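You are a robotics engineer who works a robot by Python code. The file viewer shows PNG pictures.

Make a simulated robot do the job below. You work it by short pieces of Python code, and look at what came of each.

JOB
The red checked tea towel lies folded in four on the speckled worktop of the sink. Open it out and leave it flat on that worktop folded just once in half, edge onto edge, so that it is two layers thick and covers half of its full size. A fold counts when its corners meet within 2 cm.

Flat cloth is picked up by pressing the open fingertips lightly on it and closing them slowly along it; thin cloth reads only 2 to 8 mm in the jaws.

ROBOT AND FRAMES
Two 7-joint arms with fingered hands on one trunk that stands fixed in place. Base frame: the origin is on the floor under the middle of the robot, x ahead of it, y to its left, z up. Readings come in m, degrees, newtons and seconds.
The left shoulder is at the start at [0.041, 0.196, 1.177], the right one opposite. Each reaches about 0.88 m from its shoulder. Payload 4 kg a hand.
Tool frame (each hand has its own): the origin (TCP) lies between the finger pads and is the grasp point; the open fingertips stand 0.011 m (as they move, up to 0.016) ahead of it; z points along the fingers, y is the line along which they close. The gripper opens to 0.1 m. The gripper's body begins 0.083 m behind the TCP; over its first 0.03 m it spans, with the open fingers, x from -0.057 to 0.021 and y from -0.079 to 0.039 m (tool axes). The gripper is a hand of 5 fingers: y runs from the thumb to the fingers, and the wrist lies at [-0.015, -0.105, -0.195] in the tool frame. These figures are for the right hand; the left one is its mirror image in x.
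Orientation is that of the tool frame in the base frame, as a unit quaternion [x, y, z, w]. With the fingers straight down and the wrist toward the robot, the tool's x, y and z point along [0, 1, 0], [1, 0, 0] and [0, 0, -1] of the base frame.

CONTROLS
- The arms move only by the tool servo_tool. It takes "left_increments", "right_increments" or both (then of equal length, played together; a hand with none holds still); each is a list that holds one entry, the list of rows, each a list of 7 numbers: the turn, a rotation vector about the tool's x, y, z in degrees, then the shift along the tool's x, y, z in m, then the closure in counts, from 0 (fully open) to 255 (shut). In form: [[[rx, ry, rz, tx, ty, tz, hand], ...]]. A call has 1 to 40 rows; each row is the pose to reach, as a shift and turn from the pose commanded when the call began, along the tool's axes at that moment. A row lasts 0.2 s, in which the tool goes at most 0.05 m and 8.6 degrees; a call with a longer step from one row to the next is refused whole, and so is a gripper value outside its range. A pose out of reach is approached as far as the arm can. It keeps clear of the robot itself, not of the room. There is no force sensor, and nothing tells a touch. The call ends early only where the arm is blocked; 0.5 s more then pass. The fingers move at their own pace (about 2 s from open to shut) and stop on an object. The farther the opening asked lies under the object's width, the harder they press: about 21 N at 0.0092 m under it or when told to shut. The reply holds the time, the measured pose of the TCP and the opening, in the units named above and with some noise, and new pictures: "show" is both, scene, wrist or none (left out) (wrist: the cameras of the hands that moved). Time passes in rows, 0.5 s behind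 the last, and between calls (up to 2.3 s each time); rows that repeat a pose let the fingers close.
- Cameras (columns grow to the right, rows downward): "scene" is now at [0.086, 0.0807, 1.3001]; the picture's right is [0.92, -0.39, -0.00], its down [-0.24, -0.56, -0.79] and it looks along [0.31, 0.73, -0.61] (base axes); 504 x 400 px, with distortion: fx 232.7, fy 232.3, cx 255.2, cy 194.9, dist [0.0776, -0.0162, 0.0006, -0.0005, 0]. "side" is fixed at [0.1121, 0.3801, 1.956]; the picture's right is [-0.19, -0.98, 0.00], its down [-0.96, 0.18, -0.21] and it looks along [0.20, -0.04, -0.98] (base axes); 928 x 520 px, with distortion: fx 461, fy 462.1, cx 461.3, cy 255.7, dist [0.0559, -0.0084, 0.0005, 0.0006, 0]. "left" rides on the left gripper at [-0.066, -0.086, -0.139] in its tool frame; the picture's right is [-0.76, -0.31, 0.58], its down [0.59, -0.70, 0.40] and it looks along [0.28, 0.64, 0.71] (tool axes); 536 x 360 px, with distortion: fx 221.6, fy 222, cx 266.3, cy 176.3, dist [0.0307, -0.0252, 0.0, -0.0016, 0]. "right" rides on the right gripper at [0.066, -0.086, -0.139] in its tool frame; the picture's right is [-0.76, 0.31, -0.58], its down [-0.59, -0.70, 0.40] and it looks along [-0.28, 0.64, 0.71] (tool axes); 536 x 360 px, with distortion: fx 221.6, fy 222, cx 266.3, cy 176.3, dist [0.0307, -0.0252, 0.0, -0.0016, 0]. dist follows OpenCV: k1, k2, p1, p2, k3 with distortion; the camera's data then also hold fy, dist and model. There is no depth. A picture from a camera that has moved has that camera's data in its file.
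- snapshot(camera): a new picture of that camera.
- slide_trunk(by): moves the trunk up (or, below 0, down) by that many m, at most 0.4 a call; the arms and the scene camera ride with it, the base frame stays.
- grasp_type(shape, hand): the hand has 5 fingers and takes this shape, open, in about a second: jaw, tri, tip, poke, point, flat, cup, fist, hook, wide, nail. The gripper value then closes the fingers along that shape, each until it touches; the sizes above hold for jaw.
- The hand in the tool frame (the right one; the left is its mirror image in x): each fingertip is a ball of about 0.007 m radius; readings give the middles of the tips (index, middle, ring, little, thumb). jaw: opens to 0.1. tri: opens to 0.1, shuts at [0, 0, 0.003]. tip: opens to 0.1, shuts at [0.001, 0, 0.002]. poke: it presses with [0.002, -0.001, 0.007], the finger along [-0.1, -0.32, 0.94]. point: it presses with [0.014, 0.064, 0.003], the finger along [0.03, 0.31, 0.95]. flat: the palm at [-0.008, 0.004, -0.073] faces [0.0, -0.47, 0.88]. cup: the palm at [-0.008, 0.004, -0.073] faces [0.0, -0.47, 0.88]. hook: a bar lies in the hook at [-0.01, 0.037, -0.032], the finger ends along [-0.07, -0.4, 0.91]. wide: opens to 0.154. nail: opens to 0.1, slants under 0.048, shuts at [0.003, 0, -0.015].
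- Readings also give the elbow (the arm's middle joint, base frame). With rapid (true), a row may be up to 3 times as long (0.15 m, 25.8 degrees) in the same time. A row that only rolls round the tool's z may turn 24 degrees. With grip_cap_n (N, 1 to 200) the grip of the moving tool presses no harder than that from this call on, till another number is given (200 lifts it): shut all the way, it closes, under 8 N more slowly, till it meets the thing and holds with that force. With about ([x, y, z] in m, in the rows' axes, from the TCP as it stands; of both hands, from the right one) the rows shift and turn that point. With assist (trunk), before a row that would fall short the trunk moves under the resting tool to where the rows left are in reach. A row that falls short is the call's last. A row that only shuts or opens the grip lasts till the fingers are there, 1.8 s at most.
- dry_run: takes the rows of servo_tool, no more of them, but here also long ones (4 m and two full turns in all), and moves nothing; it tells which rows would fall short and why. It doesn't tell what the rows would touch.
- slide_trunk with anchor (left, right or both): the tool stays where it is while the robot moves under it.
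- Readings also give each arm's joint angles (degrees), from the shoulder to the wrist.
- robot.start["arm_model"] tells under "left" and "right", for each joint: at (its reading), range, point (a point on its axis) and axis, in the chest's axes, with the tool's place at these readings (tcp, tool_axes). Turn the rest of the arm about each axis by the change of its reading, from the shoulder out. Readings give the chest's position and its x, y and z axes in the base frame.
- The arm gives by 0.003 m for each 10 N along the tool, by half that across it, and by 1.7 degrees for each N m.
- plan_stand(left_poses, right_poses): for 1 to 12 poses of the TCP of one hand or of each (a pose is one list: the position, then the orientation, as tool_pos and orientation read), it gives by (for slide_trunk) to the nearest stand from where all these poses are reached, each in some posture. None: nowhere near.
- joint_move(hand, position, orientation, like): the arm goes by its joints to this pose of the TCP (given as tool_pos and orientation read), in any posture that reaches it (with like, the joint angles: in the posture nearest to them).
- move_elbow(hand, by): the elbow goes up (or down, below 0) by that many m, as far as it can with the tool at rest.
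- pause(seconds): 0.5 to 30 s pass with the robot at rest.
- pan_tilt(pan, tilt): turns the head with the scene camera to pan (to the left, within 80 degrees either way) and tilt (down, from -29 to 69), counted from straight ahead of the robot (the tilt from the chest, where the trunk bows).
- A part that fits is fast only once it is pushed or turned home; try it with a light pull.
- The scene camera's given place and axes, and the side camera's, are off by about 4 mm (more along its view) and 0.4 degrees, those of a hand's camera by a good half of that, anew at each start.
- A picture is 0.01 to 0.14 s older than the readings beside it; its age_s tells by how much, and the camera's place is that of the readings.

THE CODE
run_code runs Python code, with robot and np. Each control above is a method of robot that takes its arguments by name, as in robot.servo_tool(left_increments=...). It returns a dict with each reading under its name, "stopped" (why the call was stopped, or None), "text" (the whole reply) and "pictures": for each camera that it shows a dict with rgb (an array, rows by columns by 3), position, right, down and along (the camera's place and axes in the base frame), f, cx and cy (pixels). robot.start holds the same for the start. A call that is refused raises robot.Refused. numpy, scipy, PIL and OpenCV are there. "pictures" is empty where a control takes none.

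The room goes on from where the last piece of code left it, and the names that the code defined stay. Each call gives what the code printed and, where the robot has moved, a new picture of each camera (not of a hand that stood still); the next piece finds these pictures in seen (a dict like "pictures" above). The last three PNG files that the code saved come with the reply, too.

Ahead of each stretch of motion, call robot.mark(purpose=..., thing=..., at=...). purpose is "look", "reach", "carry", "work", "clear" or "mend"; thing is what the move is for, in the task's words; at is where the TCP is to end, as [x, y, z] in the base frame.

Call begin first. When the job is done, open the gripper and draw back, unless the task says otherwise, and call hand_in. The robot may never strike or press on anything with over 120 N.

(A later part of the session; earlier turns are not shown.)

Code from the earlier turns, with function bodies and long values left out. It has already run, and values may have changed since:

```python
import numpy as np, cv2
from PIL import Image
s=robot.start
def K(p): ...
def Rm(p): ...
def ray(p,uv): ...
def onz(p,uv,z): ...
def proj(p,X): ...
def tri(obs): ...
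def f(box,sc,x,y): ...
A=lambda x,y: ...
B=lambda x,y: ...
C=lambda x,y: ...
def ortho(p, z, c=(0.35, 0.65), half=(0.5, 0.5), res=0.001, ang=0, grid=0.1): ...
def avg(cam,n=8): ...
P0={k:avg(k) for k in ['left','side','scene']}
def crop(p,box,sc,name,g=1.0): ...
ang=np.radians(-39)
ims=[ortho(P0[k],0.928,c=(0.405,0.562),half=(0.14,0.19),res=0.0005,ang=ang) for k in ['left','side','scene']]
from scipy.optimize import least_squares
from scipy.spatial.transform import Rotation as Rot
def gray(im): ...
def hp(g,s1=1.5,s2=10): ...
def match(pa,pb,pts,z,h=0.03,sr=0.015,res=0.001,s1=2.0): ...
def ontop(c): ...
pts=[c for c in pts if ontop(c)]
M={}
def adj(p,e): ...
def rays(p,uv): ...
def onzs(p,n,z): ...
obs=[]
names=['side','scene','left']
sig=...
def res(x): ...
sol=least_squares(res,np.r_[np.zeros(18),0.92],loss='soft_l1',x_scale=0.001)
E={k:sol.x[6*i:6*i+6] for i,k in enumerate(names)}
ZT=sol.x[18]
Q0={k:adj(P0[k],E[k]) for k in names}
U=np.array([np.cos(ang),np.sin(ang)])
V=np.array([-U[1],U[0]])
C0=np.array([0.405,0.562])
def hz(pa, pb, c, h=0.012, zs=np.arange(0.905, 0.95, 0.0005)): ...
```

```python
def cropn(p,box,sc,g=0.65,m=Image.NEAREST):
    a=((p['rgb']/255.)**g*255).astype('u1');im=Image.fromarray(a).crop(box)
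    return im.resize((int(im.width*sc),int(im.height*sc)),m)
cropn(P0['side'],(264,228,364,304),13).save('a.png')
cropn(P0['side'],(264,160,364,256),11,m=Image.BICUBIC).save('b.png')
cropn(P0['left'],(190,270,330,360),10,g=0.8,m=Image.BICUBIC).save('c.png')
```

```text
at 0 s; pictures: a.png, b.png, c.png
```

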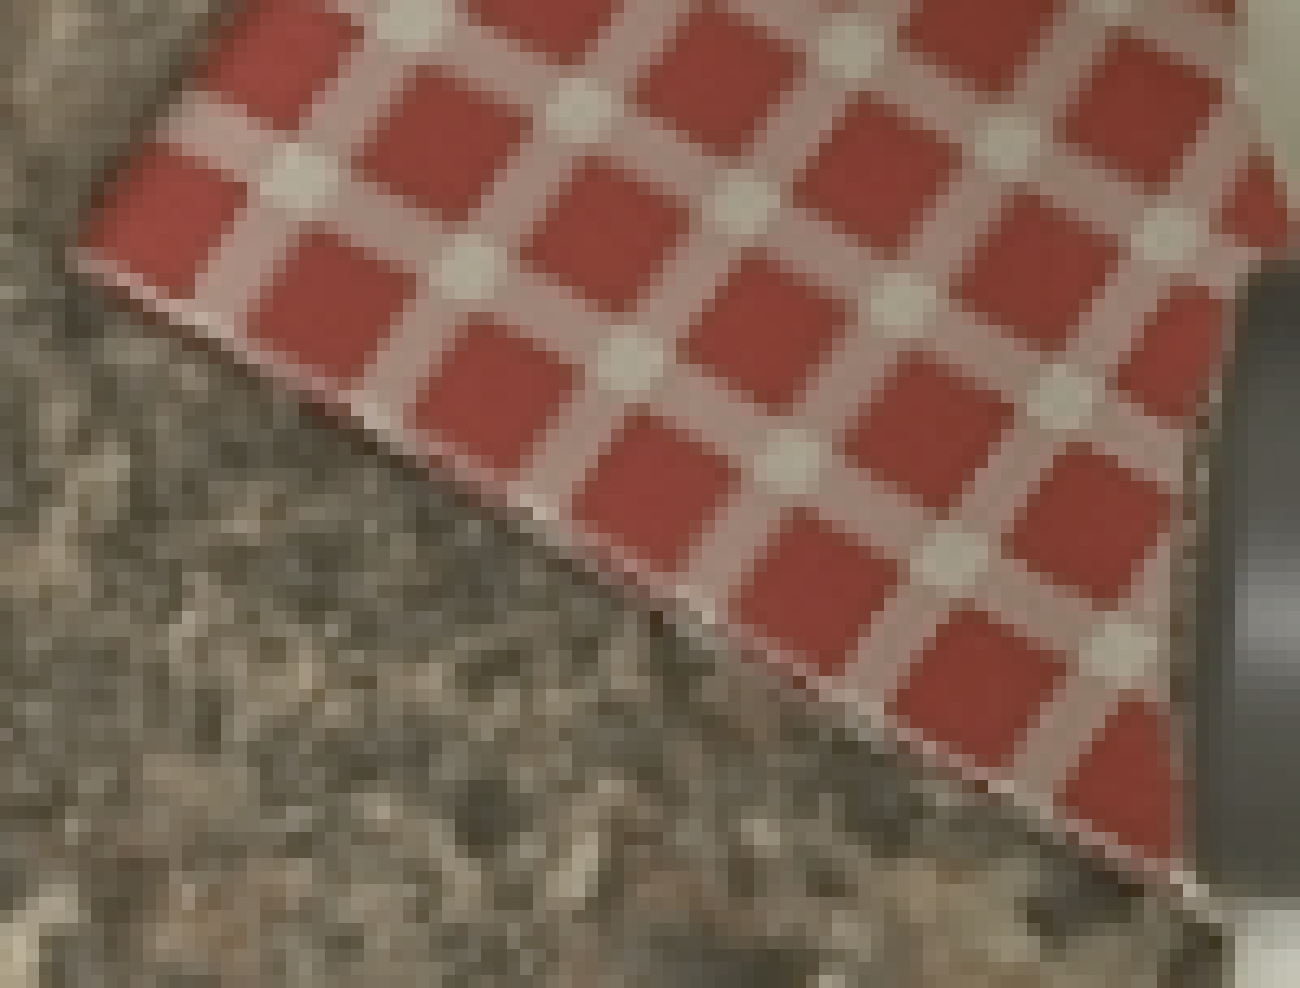

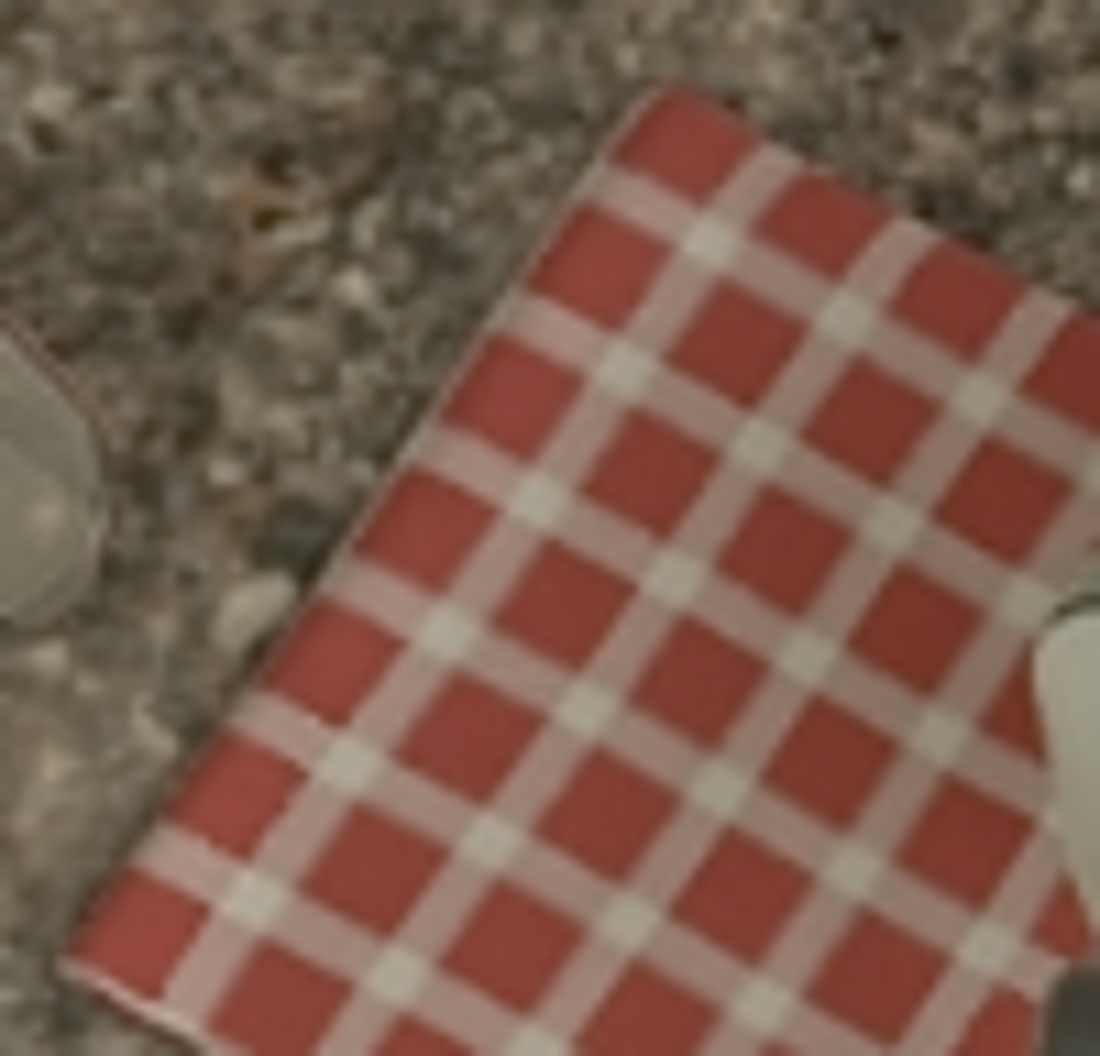

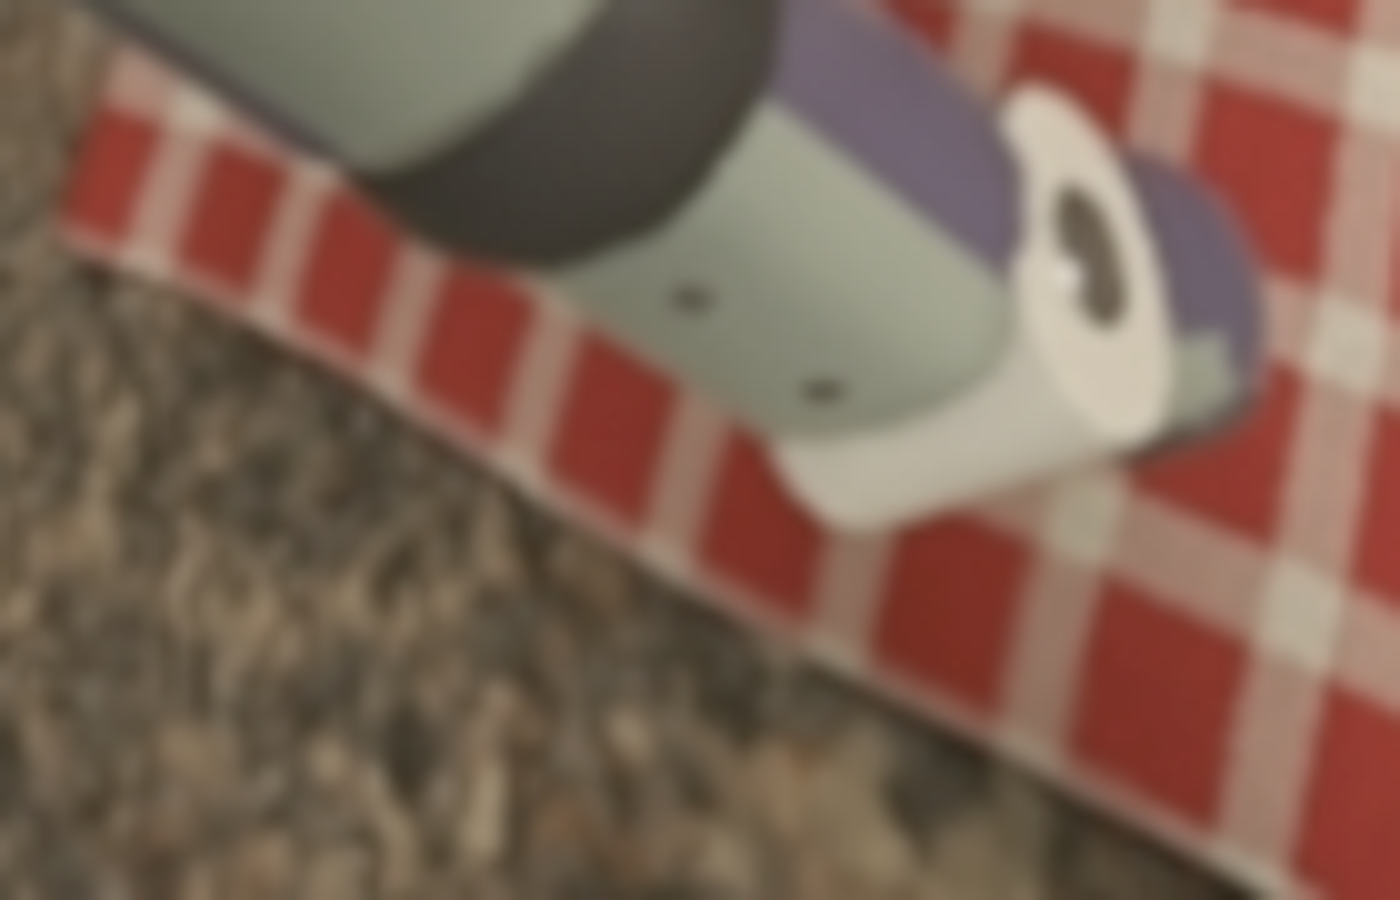

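```python
s2=2**.5
def W(a,d,z=0): # worktop coords -> base
    return np.array([(a+d+0.436)/s2,(d+0.436-a)/s2,ZT+z])
def toW(X): return np.array([(X[0]-X[1])/s2,(X[0]+X[1])/s2-0.436,X[2]-ZT])
def wview(p,z=0.0,a0=-0.7,a1=0.15,d0=-0.1,d1=0.68,res=0.0007,g=0.7,step=0.05,grid=True):
    c=W((a0+a1)/2,(d0+d1)/2)
    im=ortho(p,ZT+z,c=c[:2],half=((a1-a0)/2,(d1-d0)/2),res=res,ang=-np.pi/4)
    im=((im/255.)**g*255).astype('u1');ov=im.copy()
    if grid:
        for a in np.arange(np.ceil(a0/step)*step,a1,step):
            x=int(round((a-a0)/res));cv2.line(ov,(x,0),(x,im.shape[0]),(0,255,255),1);cv2.putText(im,'%.2f'%a,(x+2,12),0,0.4,(255,255,0));cv2.putText(ov,'%.2f'%a,(x+2,12),0,0.4,(255,255,0))
        for d in np.arange(np.ceil(d0/step)*step,d1,step):
            y=int(round((d1-d)/res));cv2.line(ov,(0,y),(im.shape[1],y),(0,255,255),1);cv2.putText(im,'%.2f'%d,(2,y-2),0,0.4,(255,255,0));cv2.putText(ov,'%.2f'%d,(2,y-2),0,0.4,(255,255,0))
        im=cv2.addWeighted(im,0.7,ov,0.3,0)
    return im
Image.fromarray(wview(Q0['side'],0.002)).save('a.png')
cropn(P0['side'],(0,260,340,520),3.6,m=Image.BICUBIC).save('b.png')
cropn(P0['scene'],(0,0,260,200),4.5,g=0.8,m=Image.BICUBIC).save('c.png')
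```

```text
at 0 s; pictures: a.png, b.png, c.png
```

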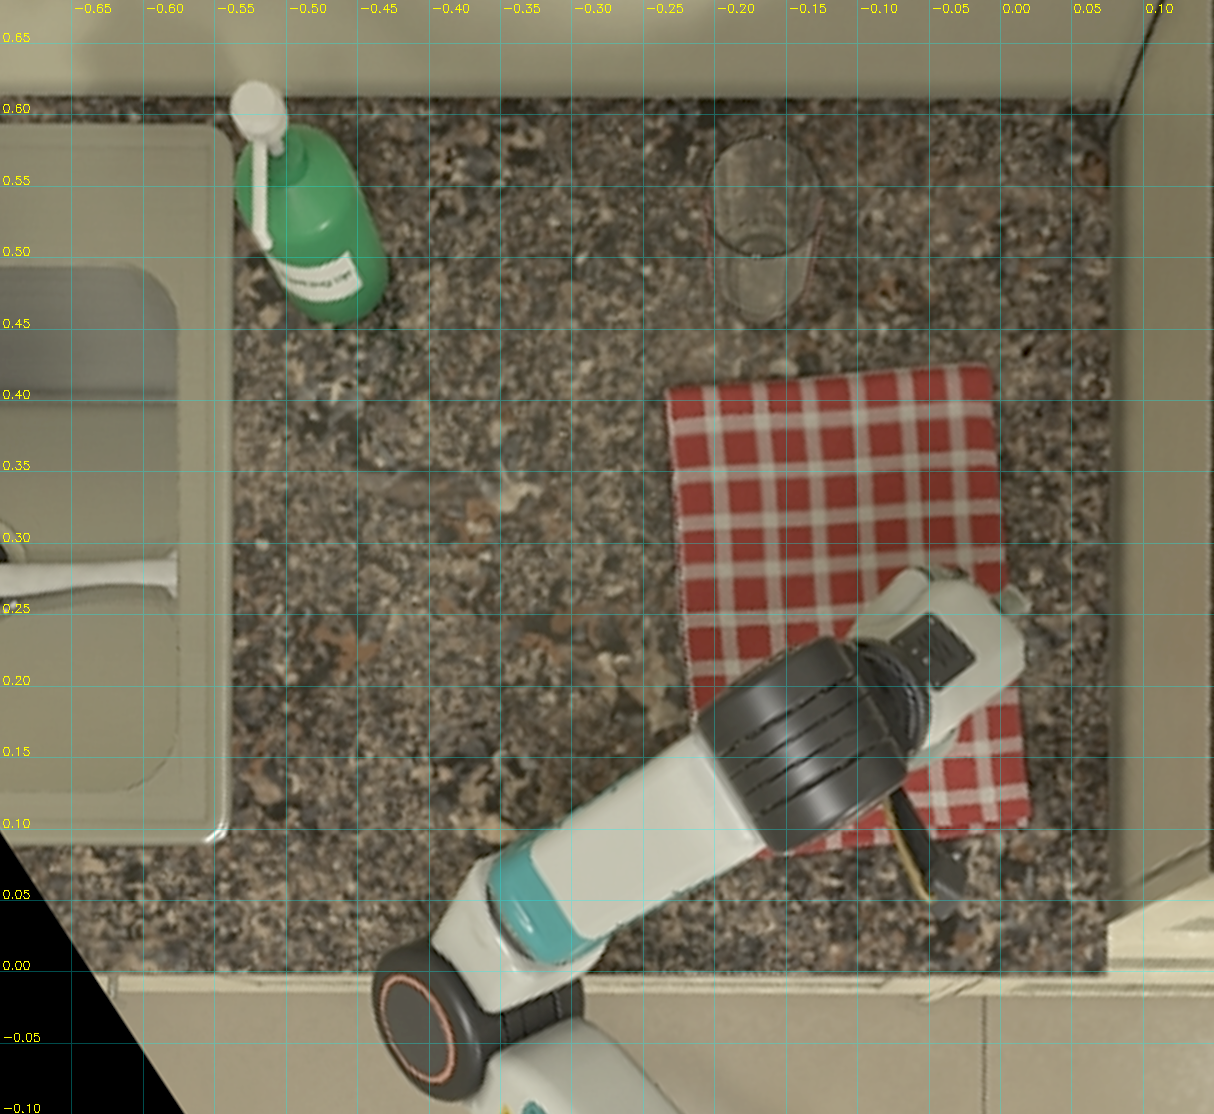

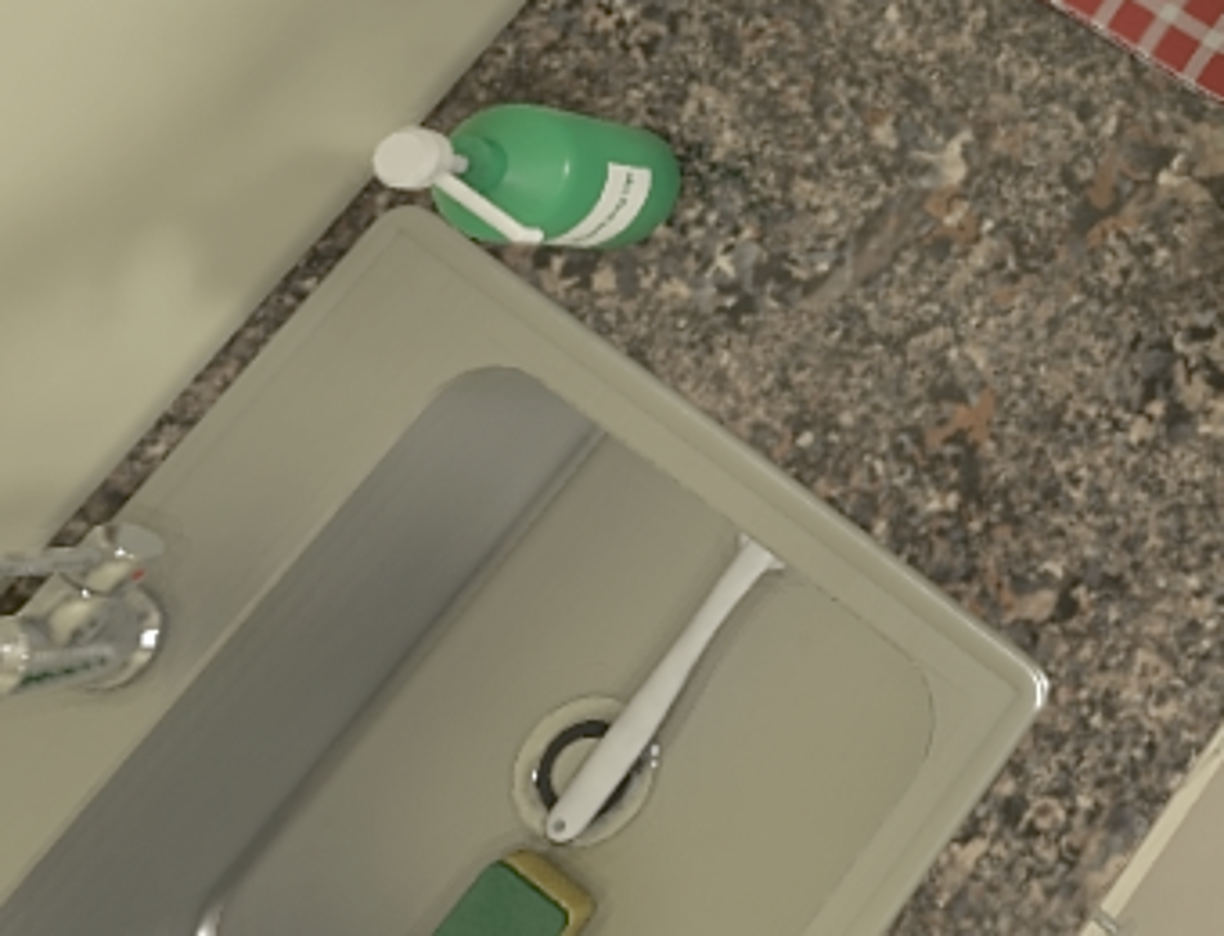

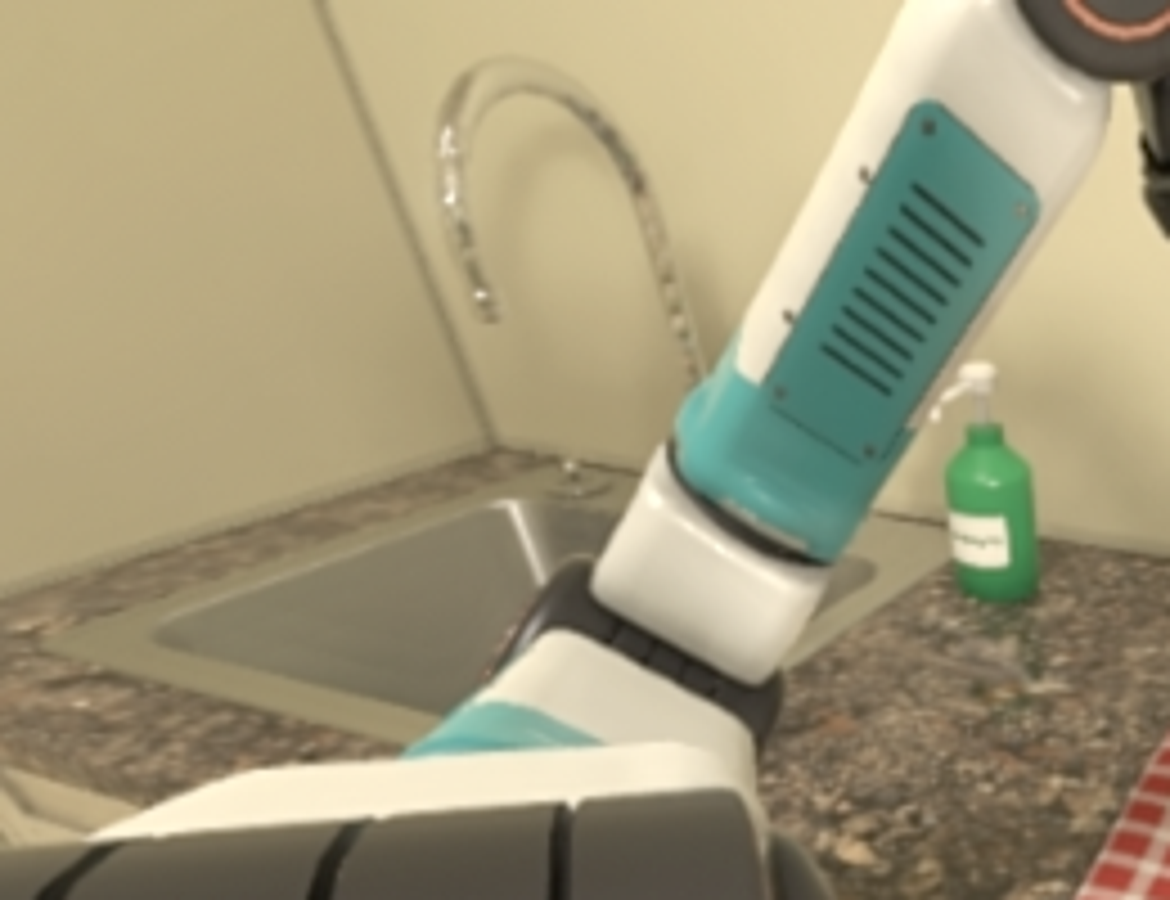

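```python
from scipy.spatial.transform import Slerp
def Rh(psi,pitch=0,roll=0):
    # psi: heading of tool y (deg, base). pitch>0: fingers lean forward (toward +y heading). roll about heading
    p=np.radians(psi);y=np.array([np.cos(p),np.sin(p),0]);z=np.array([0,0,-1.]);x=np.cross(y,z)
    R=Rot.from_matrix(np.c_[x,y,z])
    return Rot.from_rotvec(np.radians(roll)*y)*R*Rot.from_euler('x',-pitch,degrees=True)
cmd={h:[np.array(s[h+'_tool_pos']),Rot.from_quat(s[h+'_orientation']),0] for h in ['left','right']}
def rows_of(h,poses):
    p0,R0,_=cmd[h]
    return [[*map(float,(R0.inv()*R).as_rotvec(degrees=True)),*map(float,R0.inv().apply(p-p0)),float(g)] for p,R,g in poses]
def ease(t): return t*t*(3-2*t)
def line(a,b,n,e=True):
    sl=Slerp([0,1],Rot.concatenate([a[1],b[1]]));out=[]
    for i in range(1,n+1):
        t=ease(i/n) if e else i/n
        out.append((a[0]+(b[0]-a[0])*t,sl(t),a[2]+(b[2]-a[2])*t))
    return out
def chk(h,poses):
    prev=cmd[h];m=[0,0]
    for q in poses:
        m[0]=max(m[0],np.linalg.norm(q[0]-prev[0]));m[1]=max(m[1],np.degrees((prev[1].inv()*q[1]).magnitude()));prev=q
    return m
last=s
def go(h,poses,show='none',**kw):
    global last
    r=robot.servo_tool(**{h+'_increments':[rows_of(h,poses)]},show=show,**kw)
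    cmd[h]=list(poses[-1]);last=r
    e=np.array(r[h+'_tool_pos'])-poses[-1][0]
    print('stopped',r['stopped'],'| W',toW(r[h+'_tool_pos']),'err mm',e*1000,'rot err',round(np.degrees((Rot.from_quat(r[h+'_orientation']).inv()*poses[-1][1]).magnitude()),2),'gap',r[h+'_finger_gap'],'elbow',toW(r[h+'_elbow']),'q',r[h+'_joint angles'],'chest',r['chest position'])
    return r
def dry(h,poses):
    return robot.dry_run(**{h+'_increments':[rows_of(h,poses)]})
Rl=Rh(-40,20)
print(Rl.as_matrix())
pl=W(-0.17,0.14,0.055)
print('cam',toW(pl+Rl.apply([-0.066,-0.086,-0.139])),'wrist',toW(pl+Rl.apply([0.015,-0.105,-0.195])),'thumb',toW(pl+Rl.apply([0,-0.058,0.003])))
path=line(cmd['left'],(pl,Rl,0),10)
print(chk('left',path))
r=dry('left',path);print(r)
print('cab top',tri([(Q0['scene'],(400,176)),(Q0['side'],f((200,100),3.5,997,305))]))
```

```text
[[ 0.6428  0.7198  0.262 ]
 [ 0.766  -0.604  -0.2198]
 [ 0.      0.342  -0.9397]]
cam [-0.2921  0.0631  0.1562] wrist [-0.336   0.1405  0.2023] thumb [-0.2233  0.1353  0.0323]
[np.float64(0.027281961569882433), np.float64(6.584521159478716)]
{'stopped': None, 'text': 'every row is in reach\nleft fingertips at the last pose, as now bent (base frame): [[0.322, 0.49, 0.989], [0.336, 0.501, 0.986], [0.346, 0.514, 0.99], [0.347, 0.533, 1.008], [0.246, 0.562, 0.948]]', 'every row is in reach': '', 'left fingertips at the last pose, as now bent (base frame)': [[0.322, 0.49, 0.989], [0.336, 0.501, 0.986], [0.346, 0.514, 0.99], [0.347, 0.533, 1.008], [0.246, 0.562, 0.948]], 'pictures': {}}
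cab top (array([0.4132, 0.274 , 1.0992]), [np.float64(0.005960188951949137), np.float64(0.00596018895194923)])
at 0 s; pictures: scene, side
```

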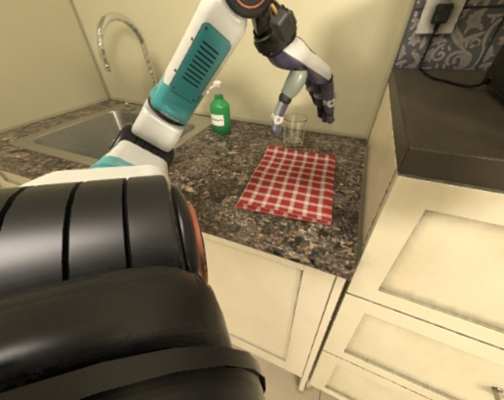

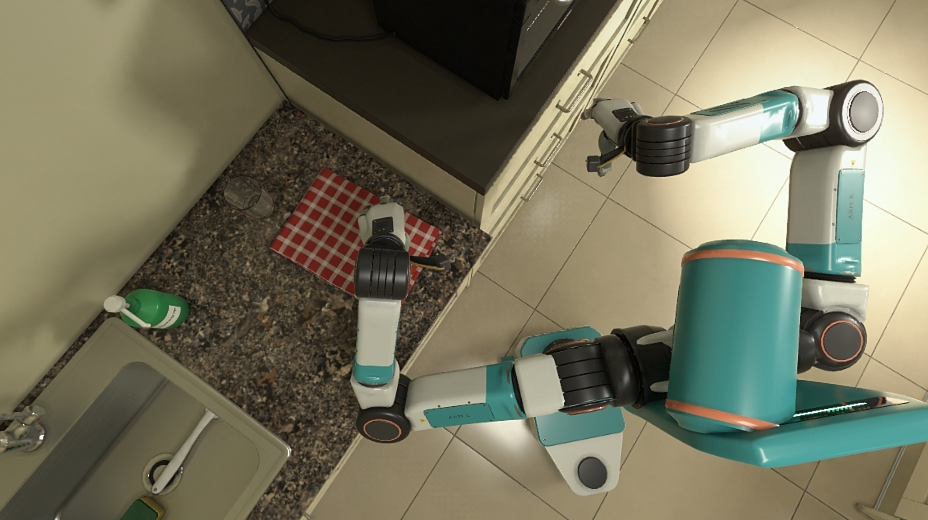

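```python
AM=s['arm_model']
def fk(h,q,chest=None):
    m=AM[h];chest=chest or (np.array(last['chest position']),np.array(last['chest axes']).T)
    R=np.eye(3);t=np.zeros(3);pts=[]
    for i in range(7):
        p=np.array(m['point'][i]);pts.append(R@p+t)
        Ri=Rot.from_rotvec(np.array(m['axis'][i])*np.radians(q[i]-m['at'][i])).as_matrix()
        t=t+R@(p-Ri@p);R=R@Ri
    tcp=R@np.array(m['tcp'])+t;Rt=R@np.array(m['tool_axes']).T
    c,Rc=chest
    return c+Rc@tcp,Rot.from_matrix(Rc@Rt),np.array(pts)@Rc.T+c
def ik(h,p,R,q0,chest=None,w=0.0005):
    rg=np.array(AM[h]['range'])
    def r(q):
        a,b,_=fk(h,q,chest);return np.r_[(a-p)*100,(b.inv()*R).as_rotvec()*20,w*(q-q0)]
    o=least_squares(r,np.clip(q0,rg[:,0]+.1,rg[:,1]-.1),bounds=(rg[:,0],rg[:,1]));return o.x,np.linalg.norm(o.fun[:6])
def sim(h,poses,dz=0,q=None,every=2):
    q=np.array(last[h+'_joint angles'] if q is None else q,float)
    ch=(np.array(last['chest position'])+[0,0,dz],np.array(last['chest axes']).T)
    for i,(p,R,g) in enumerate(poses):
        q,e=ik(h,p,R,q,ch)
        if i%every==every-1 or i==len(poses)-1: print(i,np.round(q),round(e,2),'elbow',toW(fk(h,q,ch)[2][3]))
    return q
print(fk('left',s['left_joint angles'])[0])
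sim('left',path)
```

```text
[0.3445 0.4505 1.1265]
1 [  -4.   64.   57.  124.   82. -105.   10.] 0.0 elbow [-0.337  -0.0433  0.1327]
3 [  -5.   53.   62.  121.   84. -104.   -9.] 0.0 elbow [-0.3273 -0.0735  0.078 ]
5 [  -6.   45.   65.  114.   89. -105.  -30.] 0.0 elbow [-0.3148 -0.1031  0.0386]
7 [  -7.   41.   67.  105.   94. -107.  -47.] 0.0 elbow [-0.3075 -0.1165  0.023 ]
9 [  -7.   41.   67.  100.   96. -109.  -55.] 0.0 elbow [-0.3059 -0.1187  0.0202]
at 0 s; pictures: none, as the robot has not moved
```

```python
def family(h,p,R,dz):
    ch=(np.array(last['chest position'])+[0,0,dz],np.array(last['chest axes']).T)
    rg=np.array(AM[h]['range']);out=[]
    for ez in [0.1,0.2,0.3,0.4,0.5]:
        def r(q):
            a,b,pts=fk(h,q,ch);return np.r_[(a-p)*100,(b.inv()*R).as_rotvec()*20,(pts[3][2]-ZT-ez)*0.5]
        o=least_squares(r,np.array(last[h+'_joint angles']),bounds=(rg[:,0],rg[:,1]))
        print('  ',dz,np.round(o.x),round(np.linalg.norm(o.fun[:6]),2),toW(fk(h,o.x,ch)[2][3]))
for nm,p,R in [('look',pl,Rl),('near right',W(-0.02,0.15,0.015),Rh(0)),('left end',W(-0.5,0.12,0.015),Rh(-45))]:
    print(nm)
    for dz in [0,0.2]: family('left',p,R,dz)
```

```text
look
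   0 [-36.  50.  67. 100. 114. -85. -61.] 0.0 [-0.3928 -0.1554  0.1   ]
   0 [-66.  56.  73. 100. 132. -68. -72.] 0.0 [-0.4313 -0.1631  0.196 ]
   0 [-66.  56.  73. 100. 132. -68. -72.] 0.0 [-0.4313 -0.1631  0.196 ]
   0 [-66.  56.  73. 100. 132. -68. -72.] 0.0 [-0.4313 -0.1631  0.196 ]
   0 [-66.  56.  73. 100. 132. -68. -72.] 0.0 [-0.4313 -0.1631  0.196 ]
   0.2 [   7.   21.   70.   83.   64. -115.  -89.] 0.0 [-0.198  -0.1418  0.1526]
   0.2 [-17.  34.  51.  83.  94. -89. -83.] 0.0 [-0.3156 -0.177   0.2   ]
   0.2 [-40.  51.  37.  83. 125. -64. -92.] 0.0 [-0.3933 -0.1568  0.3   ]
   0.2 [ -65.   70.   33.   83.  162.  -50. -115.] 0.0 [-0.4037 -0.0994  0.4   ]
   0.2 [ -66.   70.   33.   83.  163.  -50. -115.] 0.0 [-0.4033 -0.0979  0.4019]
near right
   0 [-18.  59.  34. 125.  60. -76.  15.] 0.0 [-0.3513 -0.0826  0.1   ]
   0 [-50.  73.  52. 125.  65. -59.  25.] 0.0 [-0.3832 -0.0679  0.2   ]
   0 [-66.  76.  64. 125.  66. -54.  28.] 0.0 [-0.385  -0.0638  0.2284]
   0 [-66.  76.  64. 125.  66. -54.  28.] 0.0 [-0.385  -0.0638  0.2284]
   0 [-66.  76.  64. 125.  66. -54.  28.] 0.0 [-0.385  -0.0638  0.2284]
   0.2 [  6.   2.  44. 109.  25. -84. -41.] 0.0 [-0.109  -0.2189  0.1197]
   0.2 [-16.  38.  18. 109.  42. -59.  -2.] 0.0 [-0.3069 -0.1595  0.2   ]
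   0.2 [-22.  61.   4. 109.  43. -41.  22.] 0.0 [-0.3555 -0.0881  0.3   ]
   0.2 [ -6.  83. -30. 109.  29. -27.  57.] 0.0 [-0.3381 -0.0177  0.4   ]
   0.2 [ 103.   83. -147.  109.   12.  -22.   84.] 0.0 [-0.3082  0.0127  0.4435]
left end
   0 [ -52.   63.   89.   40.   91. -115. -114.] 0.0 [-0.4099 -0.1153  0.1888]
   0 [ -58.   64.   86.   40.   99. -112. -114.] 0.0 [-0.4144 -0.1194  0.2   ]
   0 [ -66.   64.   83.   40.  109. -108. -115.] 0.0 [-0.4185 -0.1226  0.2149]
   0 [ -66.   64.   83.   40.  109. -108. -115.] 0.0 [-0.4185 -0.1226  0.2149]
   0 [ -66.   64.   83.   40.  109. -108. -115.] 0.0 [-0.4185 -0.1226  0.2149]
   0.2 [ -16.   63.   67.   11.   66.  -97. -139.] 1.58 [-0.3585 -0.0659  0.3349]
   0.2 [ -16.   63.   67.   11.   66.  -97. -139.] 1.58 [-0.3585 -0.0659  0.335 ]
   0.2 [ -16.   63.   67.   11.   66.  -97. -139.] 1.58 [-0.3585 -0.0659  0.335 ]
   0.2 [ -16.   63.   67.   11.   66.  -97. -139.] 1.58 [-0.3585 -0.0658  0.335 ]
   0.2 [ -16.   63.   68.   11.   66.  -97. -139.] 1.58 [-0.3585 -0.0658  0.335 ]
at 0 s; pictures: none, as the robot has not moved
```

```python
Rl=Rh(-15,20);pl=W(-0.205,0.15,0.05)
print('cam',toW(pl+Rl.apply([-0.066,-0.086,-0.139])),'wrist',toW(pl+Rl.apply([0.015,-0.105,-0.195])),'thumb',toW(pl+Rl.apply([0,-0.058,0.003])))
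path=line(cmd['left'],(pl,Rl,0),9)
sim('left',path,every=9)
robot.mark(purpose='look',thing='layers of the red checked tea towel',at=list(map(float,pl)))
r=go('left',path)
P1={k:avg(k,6) for k in ['left']}
cropn(P1['left'],(180,120,536,360),4,g=0.85,m=Image.LANCZOS).save('a.png')
```

```text
cam [-0.2832  0.0287  0.1512] wrist [-0.3557  0.0803  0.1973] thumb [-0.2513  0.1233  0.0273]
8 [-10.  33.  75. 109.  84. -99. -43.] 0.0 elbow [-0.3016 -0.16   -0.0042]
stopped None | W [-0.2062  0.1515  0.05  ] err mm [ 0.1923  1.8785 -0.0463] rot err 0.22 gap 0.0999 elbow [-0.32   -0.1739  0.0073] q [-15.7, 34.4, 74.9, 109.1, 86.9, -94.4, -42.7] chest [0.0223, 0.0003, 1.1785]
at 3 s; pictures: scene, left, side, a.png
```

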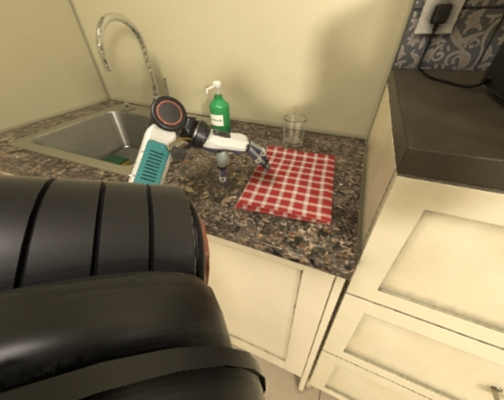

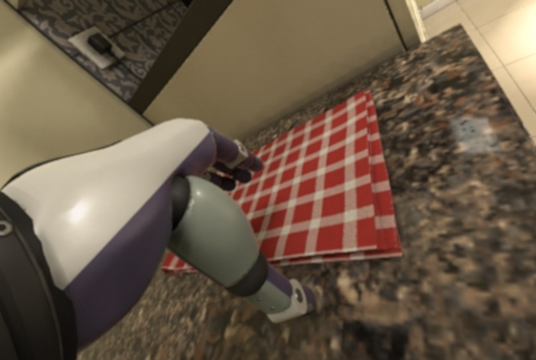

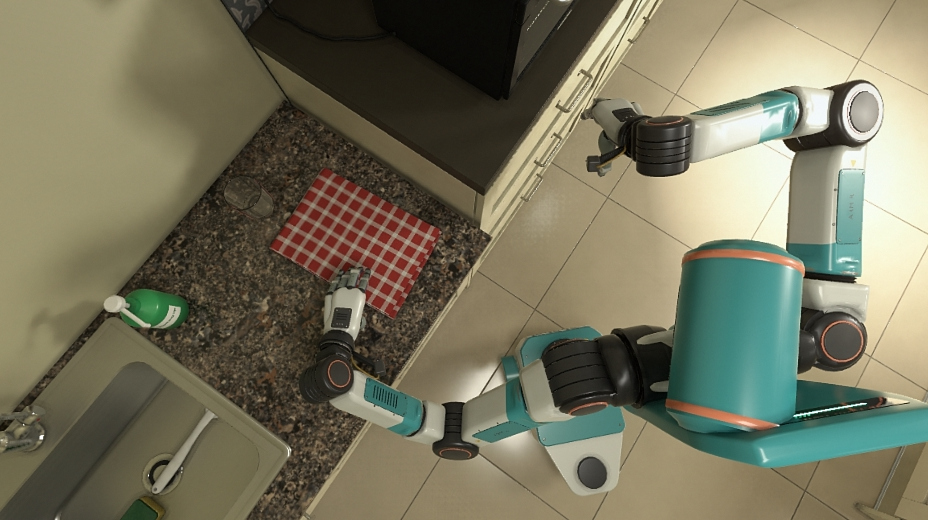

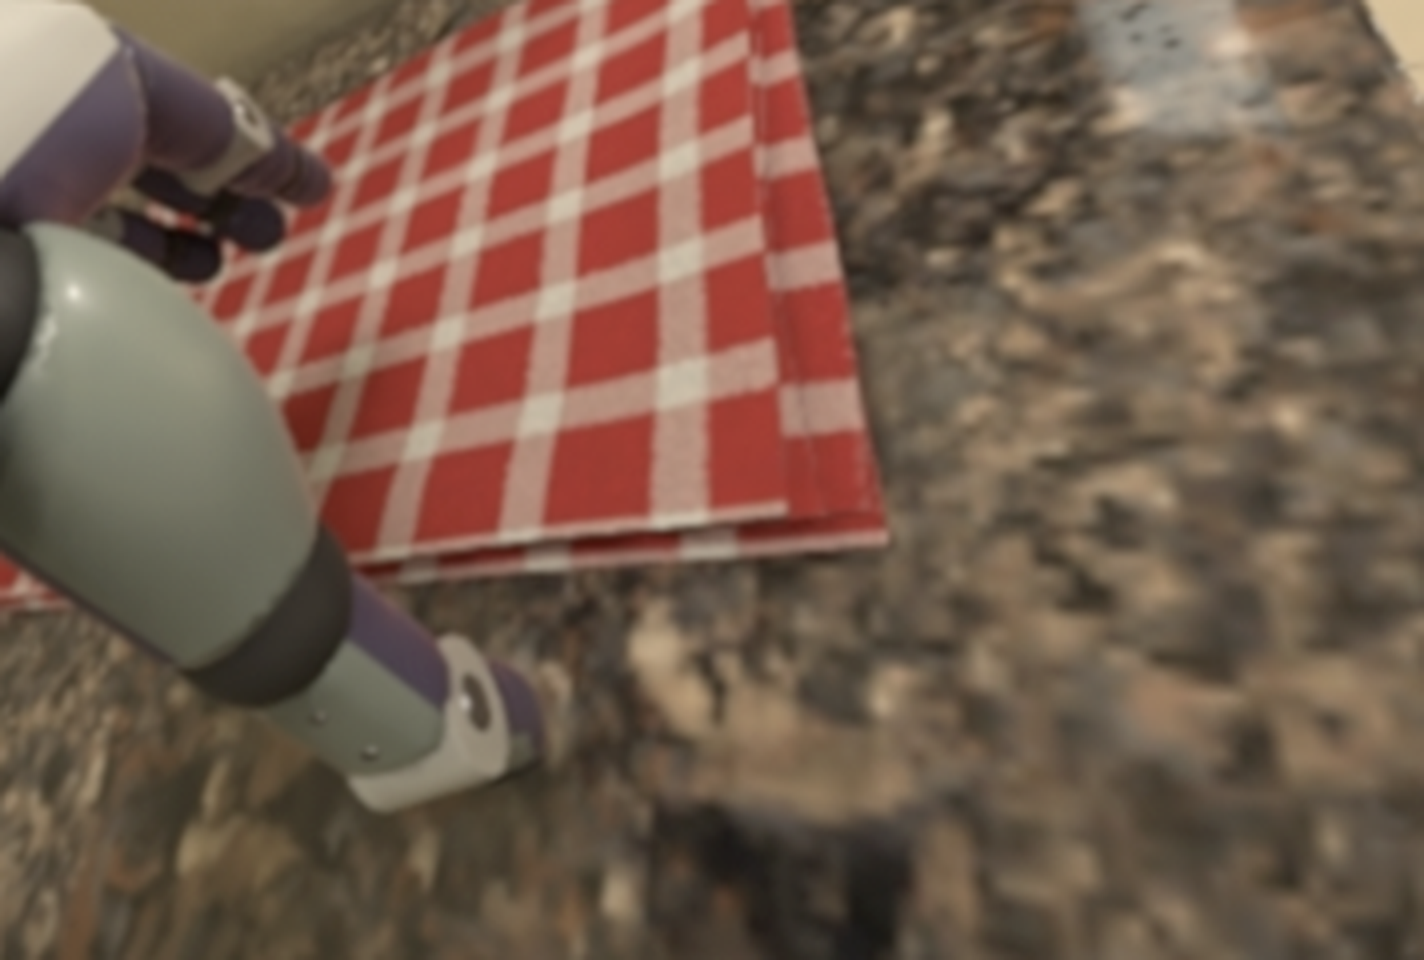

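```python
P1['left']=avg('left',16)
def sharp(im,s_=1.2,k=1.2):
    a=np.array(im).astype('f4');b=cv2.GaussianBlur(a,(0,0),s_);return np.clip(a+k*(a-b),0,255).astype('u1')
q=dict(P1['left']);q['rgb']=sharp(q['rgb'])
cropn(q,(325,195,415,272),13,g=0.85,m=Image.BICUBIC).save('a.png')
cropn(q,(325,80,405,175),12,g=0.85,m=Image.BICUBIC).save('b.png')
cropn(q,(150,235,230,290),12,g=0.85,m=Image.BICUBIC).save('c.png')
```

```text
at 3 s; pictures: a.png, b.png, c.png
```

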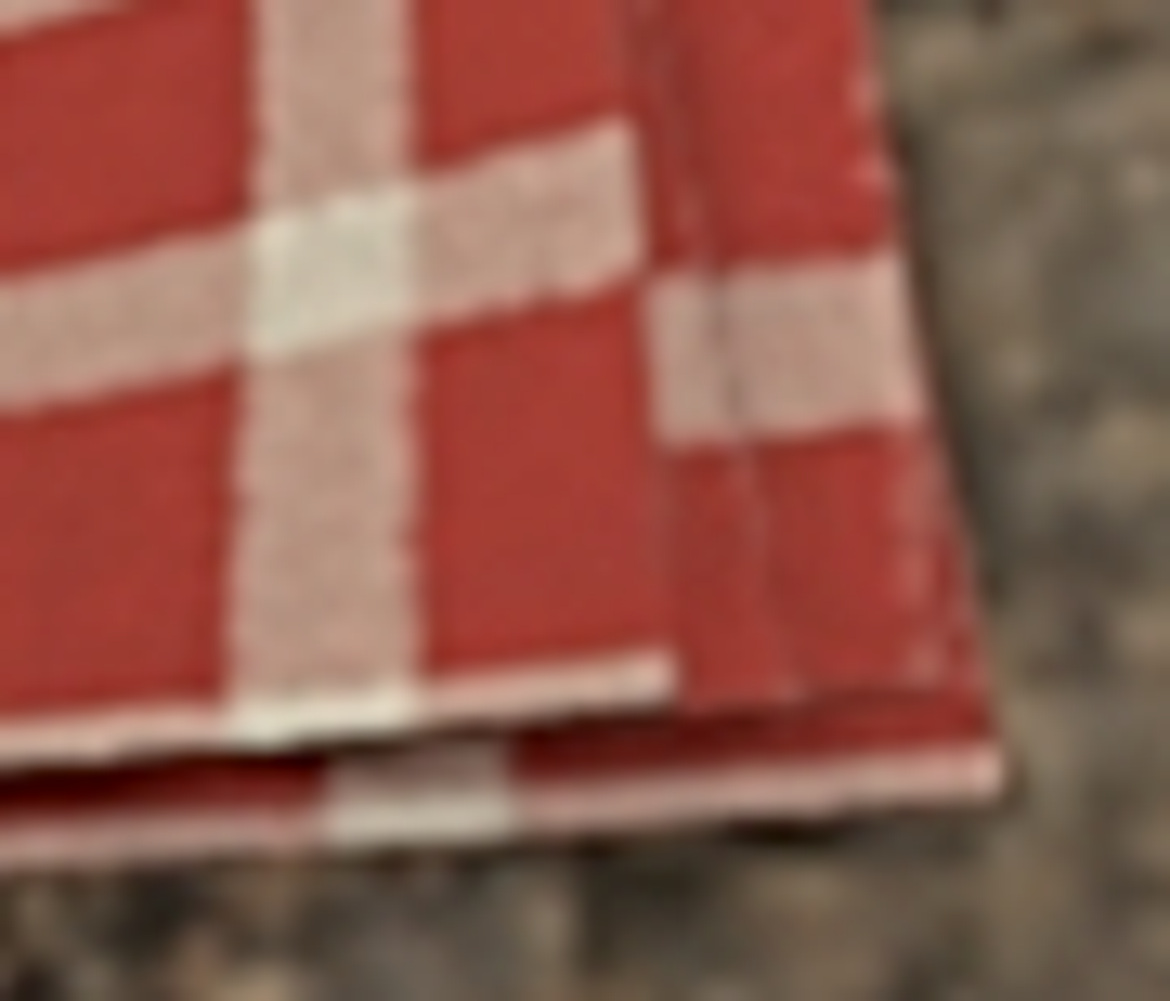

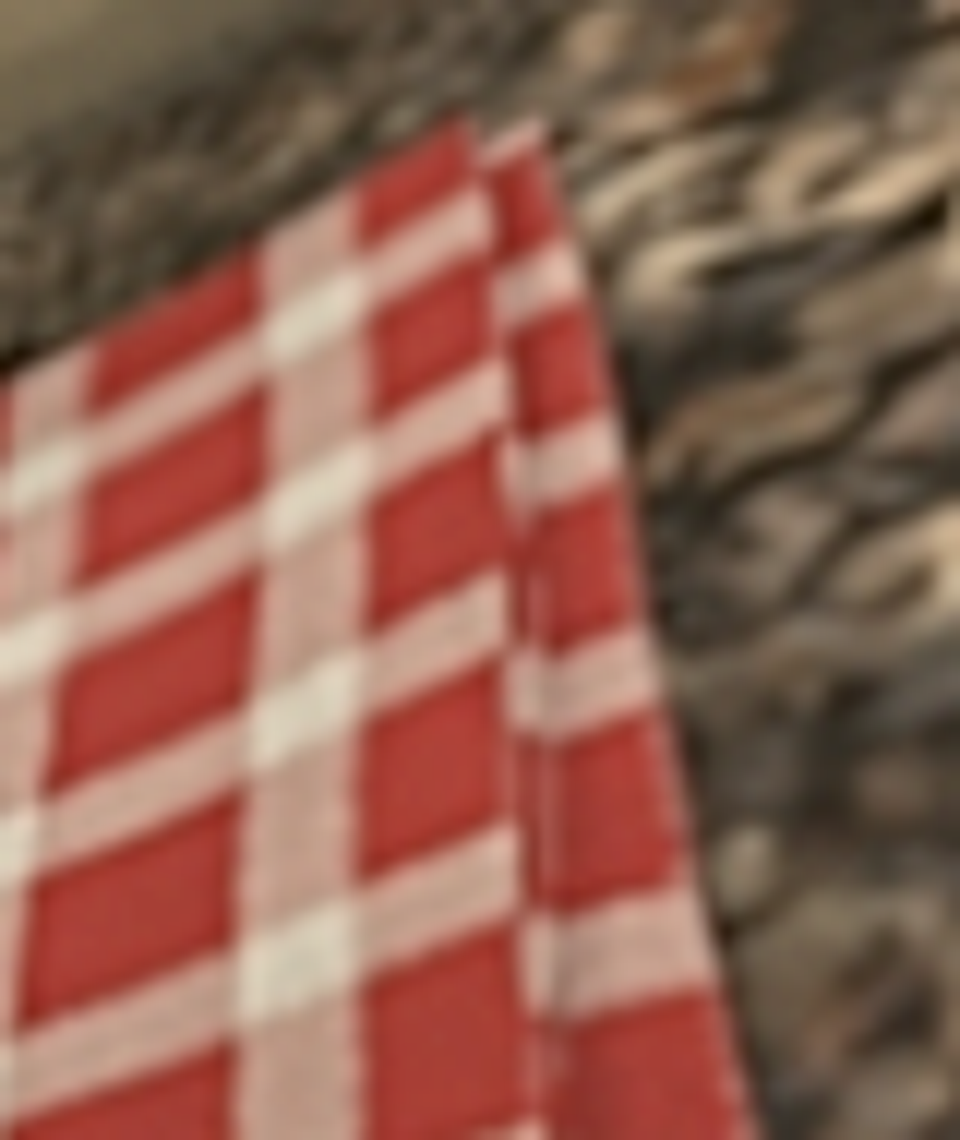

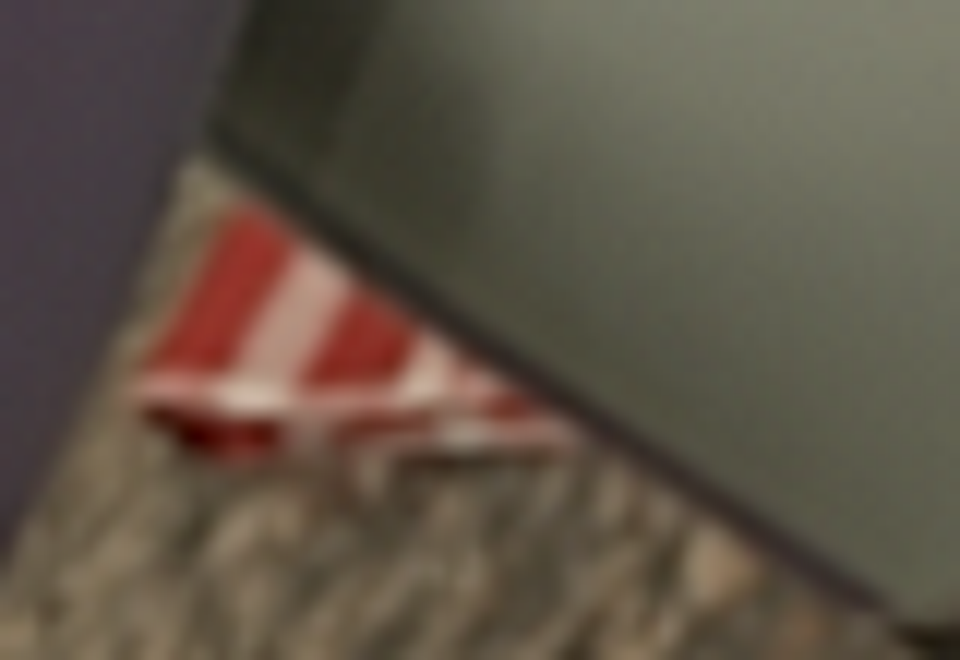

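```python
P1['side']=avg('side');P1['scene']=avg('scene')
pts2=[W(a,d)[:2] for a in np.arange(-0.4,0.06,0.025) for d in np.arange(0.025,0.3,0.025) if (d<0.06 or a<-0.25)]
views={'side':('side',P0['side']),'scene':('scene',P0['scene']),'left':('left',P0['left']),'left1':('left',P1['left']),'side1':('side',P1['side']),'scene1':('scene',P1['scene'])}
obs2=list(obs)
for a,b in [('side','left1'),('side1','left1'),('left','left1'),('scene1','left1'),('side1','scene1')]:
    pa,pb=[adj(views[k][1],E[views[k][0]]) for k in (a,b)]
    ms=[m for m in match(pa,pb,pts2,ZT,h=0.02,sr=0.01) if m[2]>0.82]
    print(a,b,len(ms),np.mean([m[1] for m in ms],0)*1000)
    obs2.append((a,b,rays(pa,proj(pa,[[*m[0],ZT] for m in ms])),rays(pb,proj(pb,[[*(m[0]+m[1]),ZT] for m in ms]))))
def res2(x):
    e={k:x[6*i:6*i+6] for i,k in enumerate(names)}
    c={k:adj(v[1],e[v[0]]) for k,v in views.items()};r=[]
    c['left1']=adj(c['left1'],x[19:25]);c['scene1']=adj(c['scene1'],x[25:31])
    for a,b,na,nb in obs2: r.append(((onzs(c[a],na,x[18])-onzs(c[b],nb,x[18]))[:,:2]/0.0008).ravel())
    for k in names: r.append(e[k]/sig[k])
    r.append(x[19:31]/np.tile(np.r_[[.0005]*3,[.001]*3],2))
    return np.concatenate(r)
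sol2=least_squares(res2,np.r_[sol.x,np.zeros(12)],loss='soft_l1',x_scale=0.001)
print(sol2.x[18],np.sqrt(np.diag(np.linalg.inv(sol2.jac.T@sol2.jac)))[18],np.std(sol2.fun))
for i,k in enumerate(names): print(k,sol2.x[6*i:6*i+3]*1000,np.degrees(sol2.x[6*i+3:6*i+6]))
print(sol2.x[19:]*1000)
# fingertips in the hand camera
r=last;Rt=Rot.from_quat(r['left_orientation']);tips=np.array(r['left_tool_pos'])+Rt.apply(r['left_fingertips'])
pc=adj(P1['left'],sol2.x[12:18]);im=np.array(cropn(pc,(200,130,360,340),5,g=0.8,m=Image.BICUBIC))
for t in tips:
    u=proj(pc,t)[0];rad=0.007/np.linalg.norm(t-pc['position'])*221*5
    cv2.circle(im,(int((u[0]-200+.5)*5),int((u[1]-130+.5)*5)),int(rad),(0,255,0),1)
Image.fromarray(im).save('a.png')
```

```text
side left1 15 [-2.5108  2.5533]
side1 left1 19 [-2.5162  2.5851]
left left1 13 [-2.4657  2.8852]
scene1 left1 15 [-2.3329  2.2632]
side1 scene1 38 [-0.1885  0.1702]
0.9121102003186536 0.0015450367417415391 0.39154673246325
side [ 0.664   0.5489 -5.2508] [-0.1115 -0.2636  0.047 ]
scene [ 1.3022 -1.1411  8.6774] [ 0.3379 -0.204  -0.1369]
left [0.5629 0.7579 1.6662] [ 0.199  -0.3065  0.1431]
[ 0.5885 -0.1461  0.1665 -0.2302 -1.1389  0.1621  0.0949 -0.0563  0.0936  0.211   0.0258  0.3786]
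at 3 s; pictures: a.png
```

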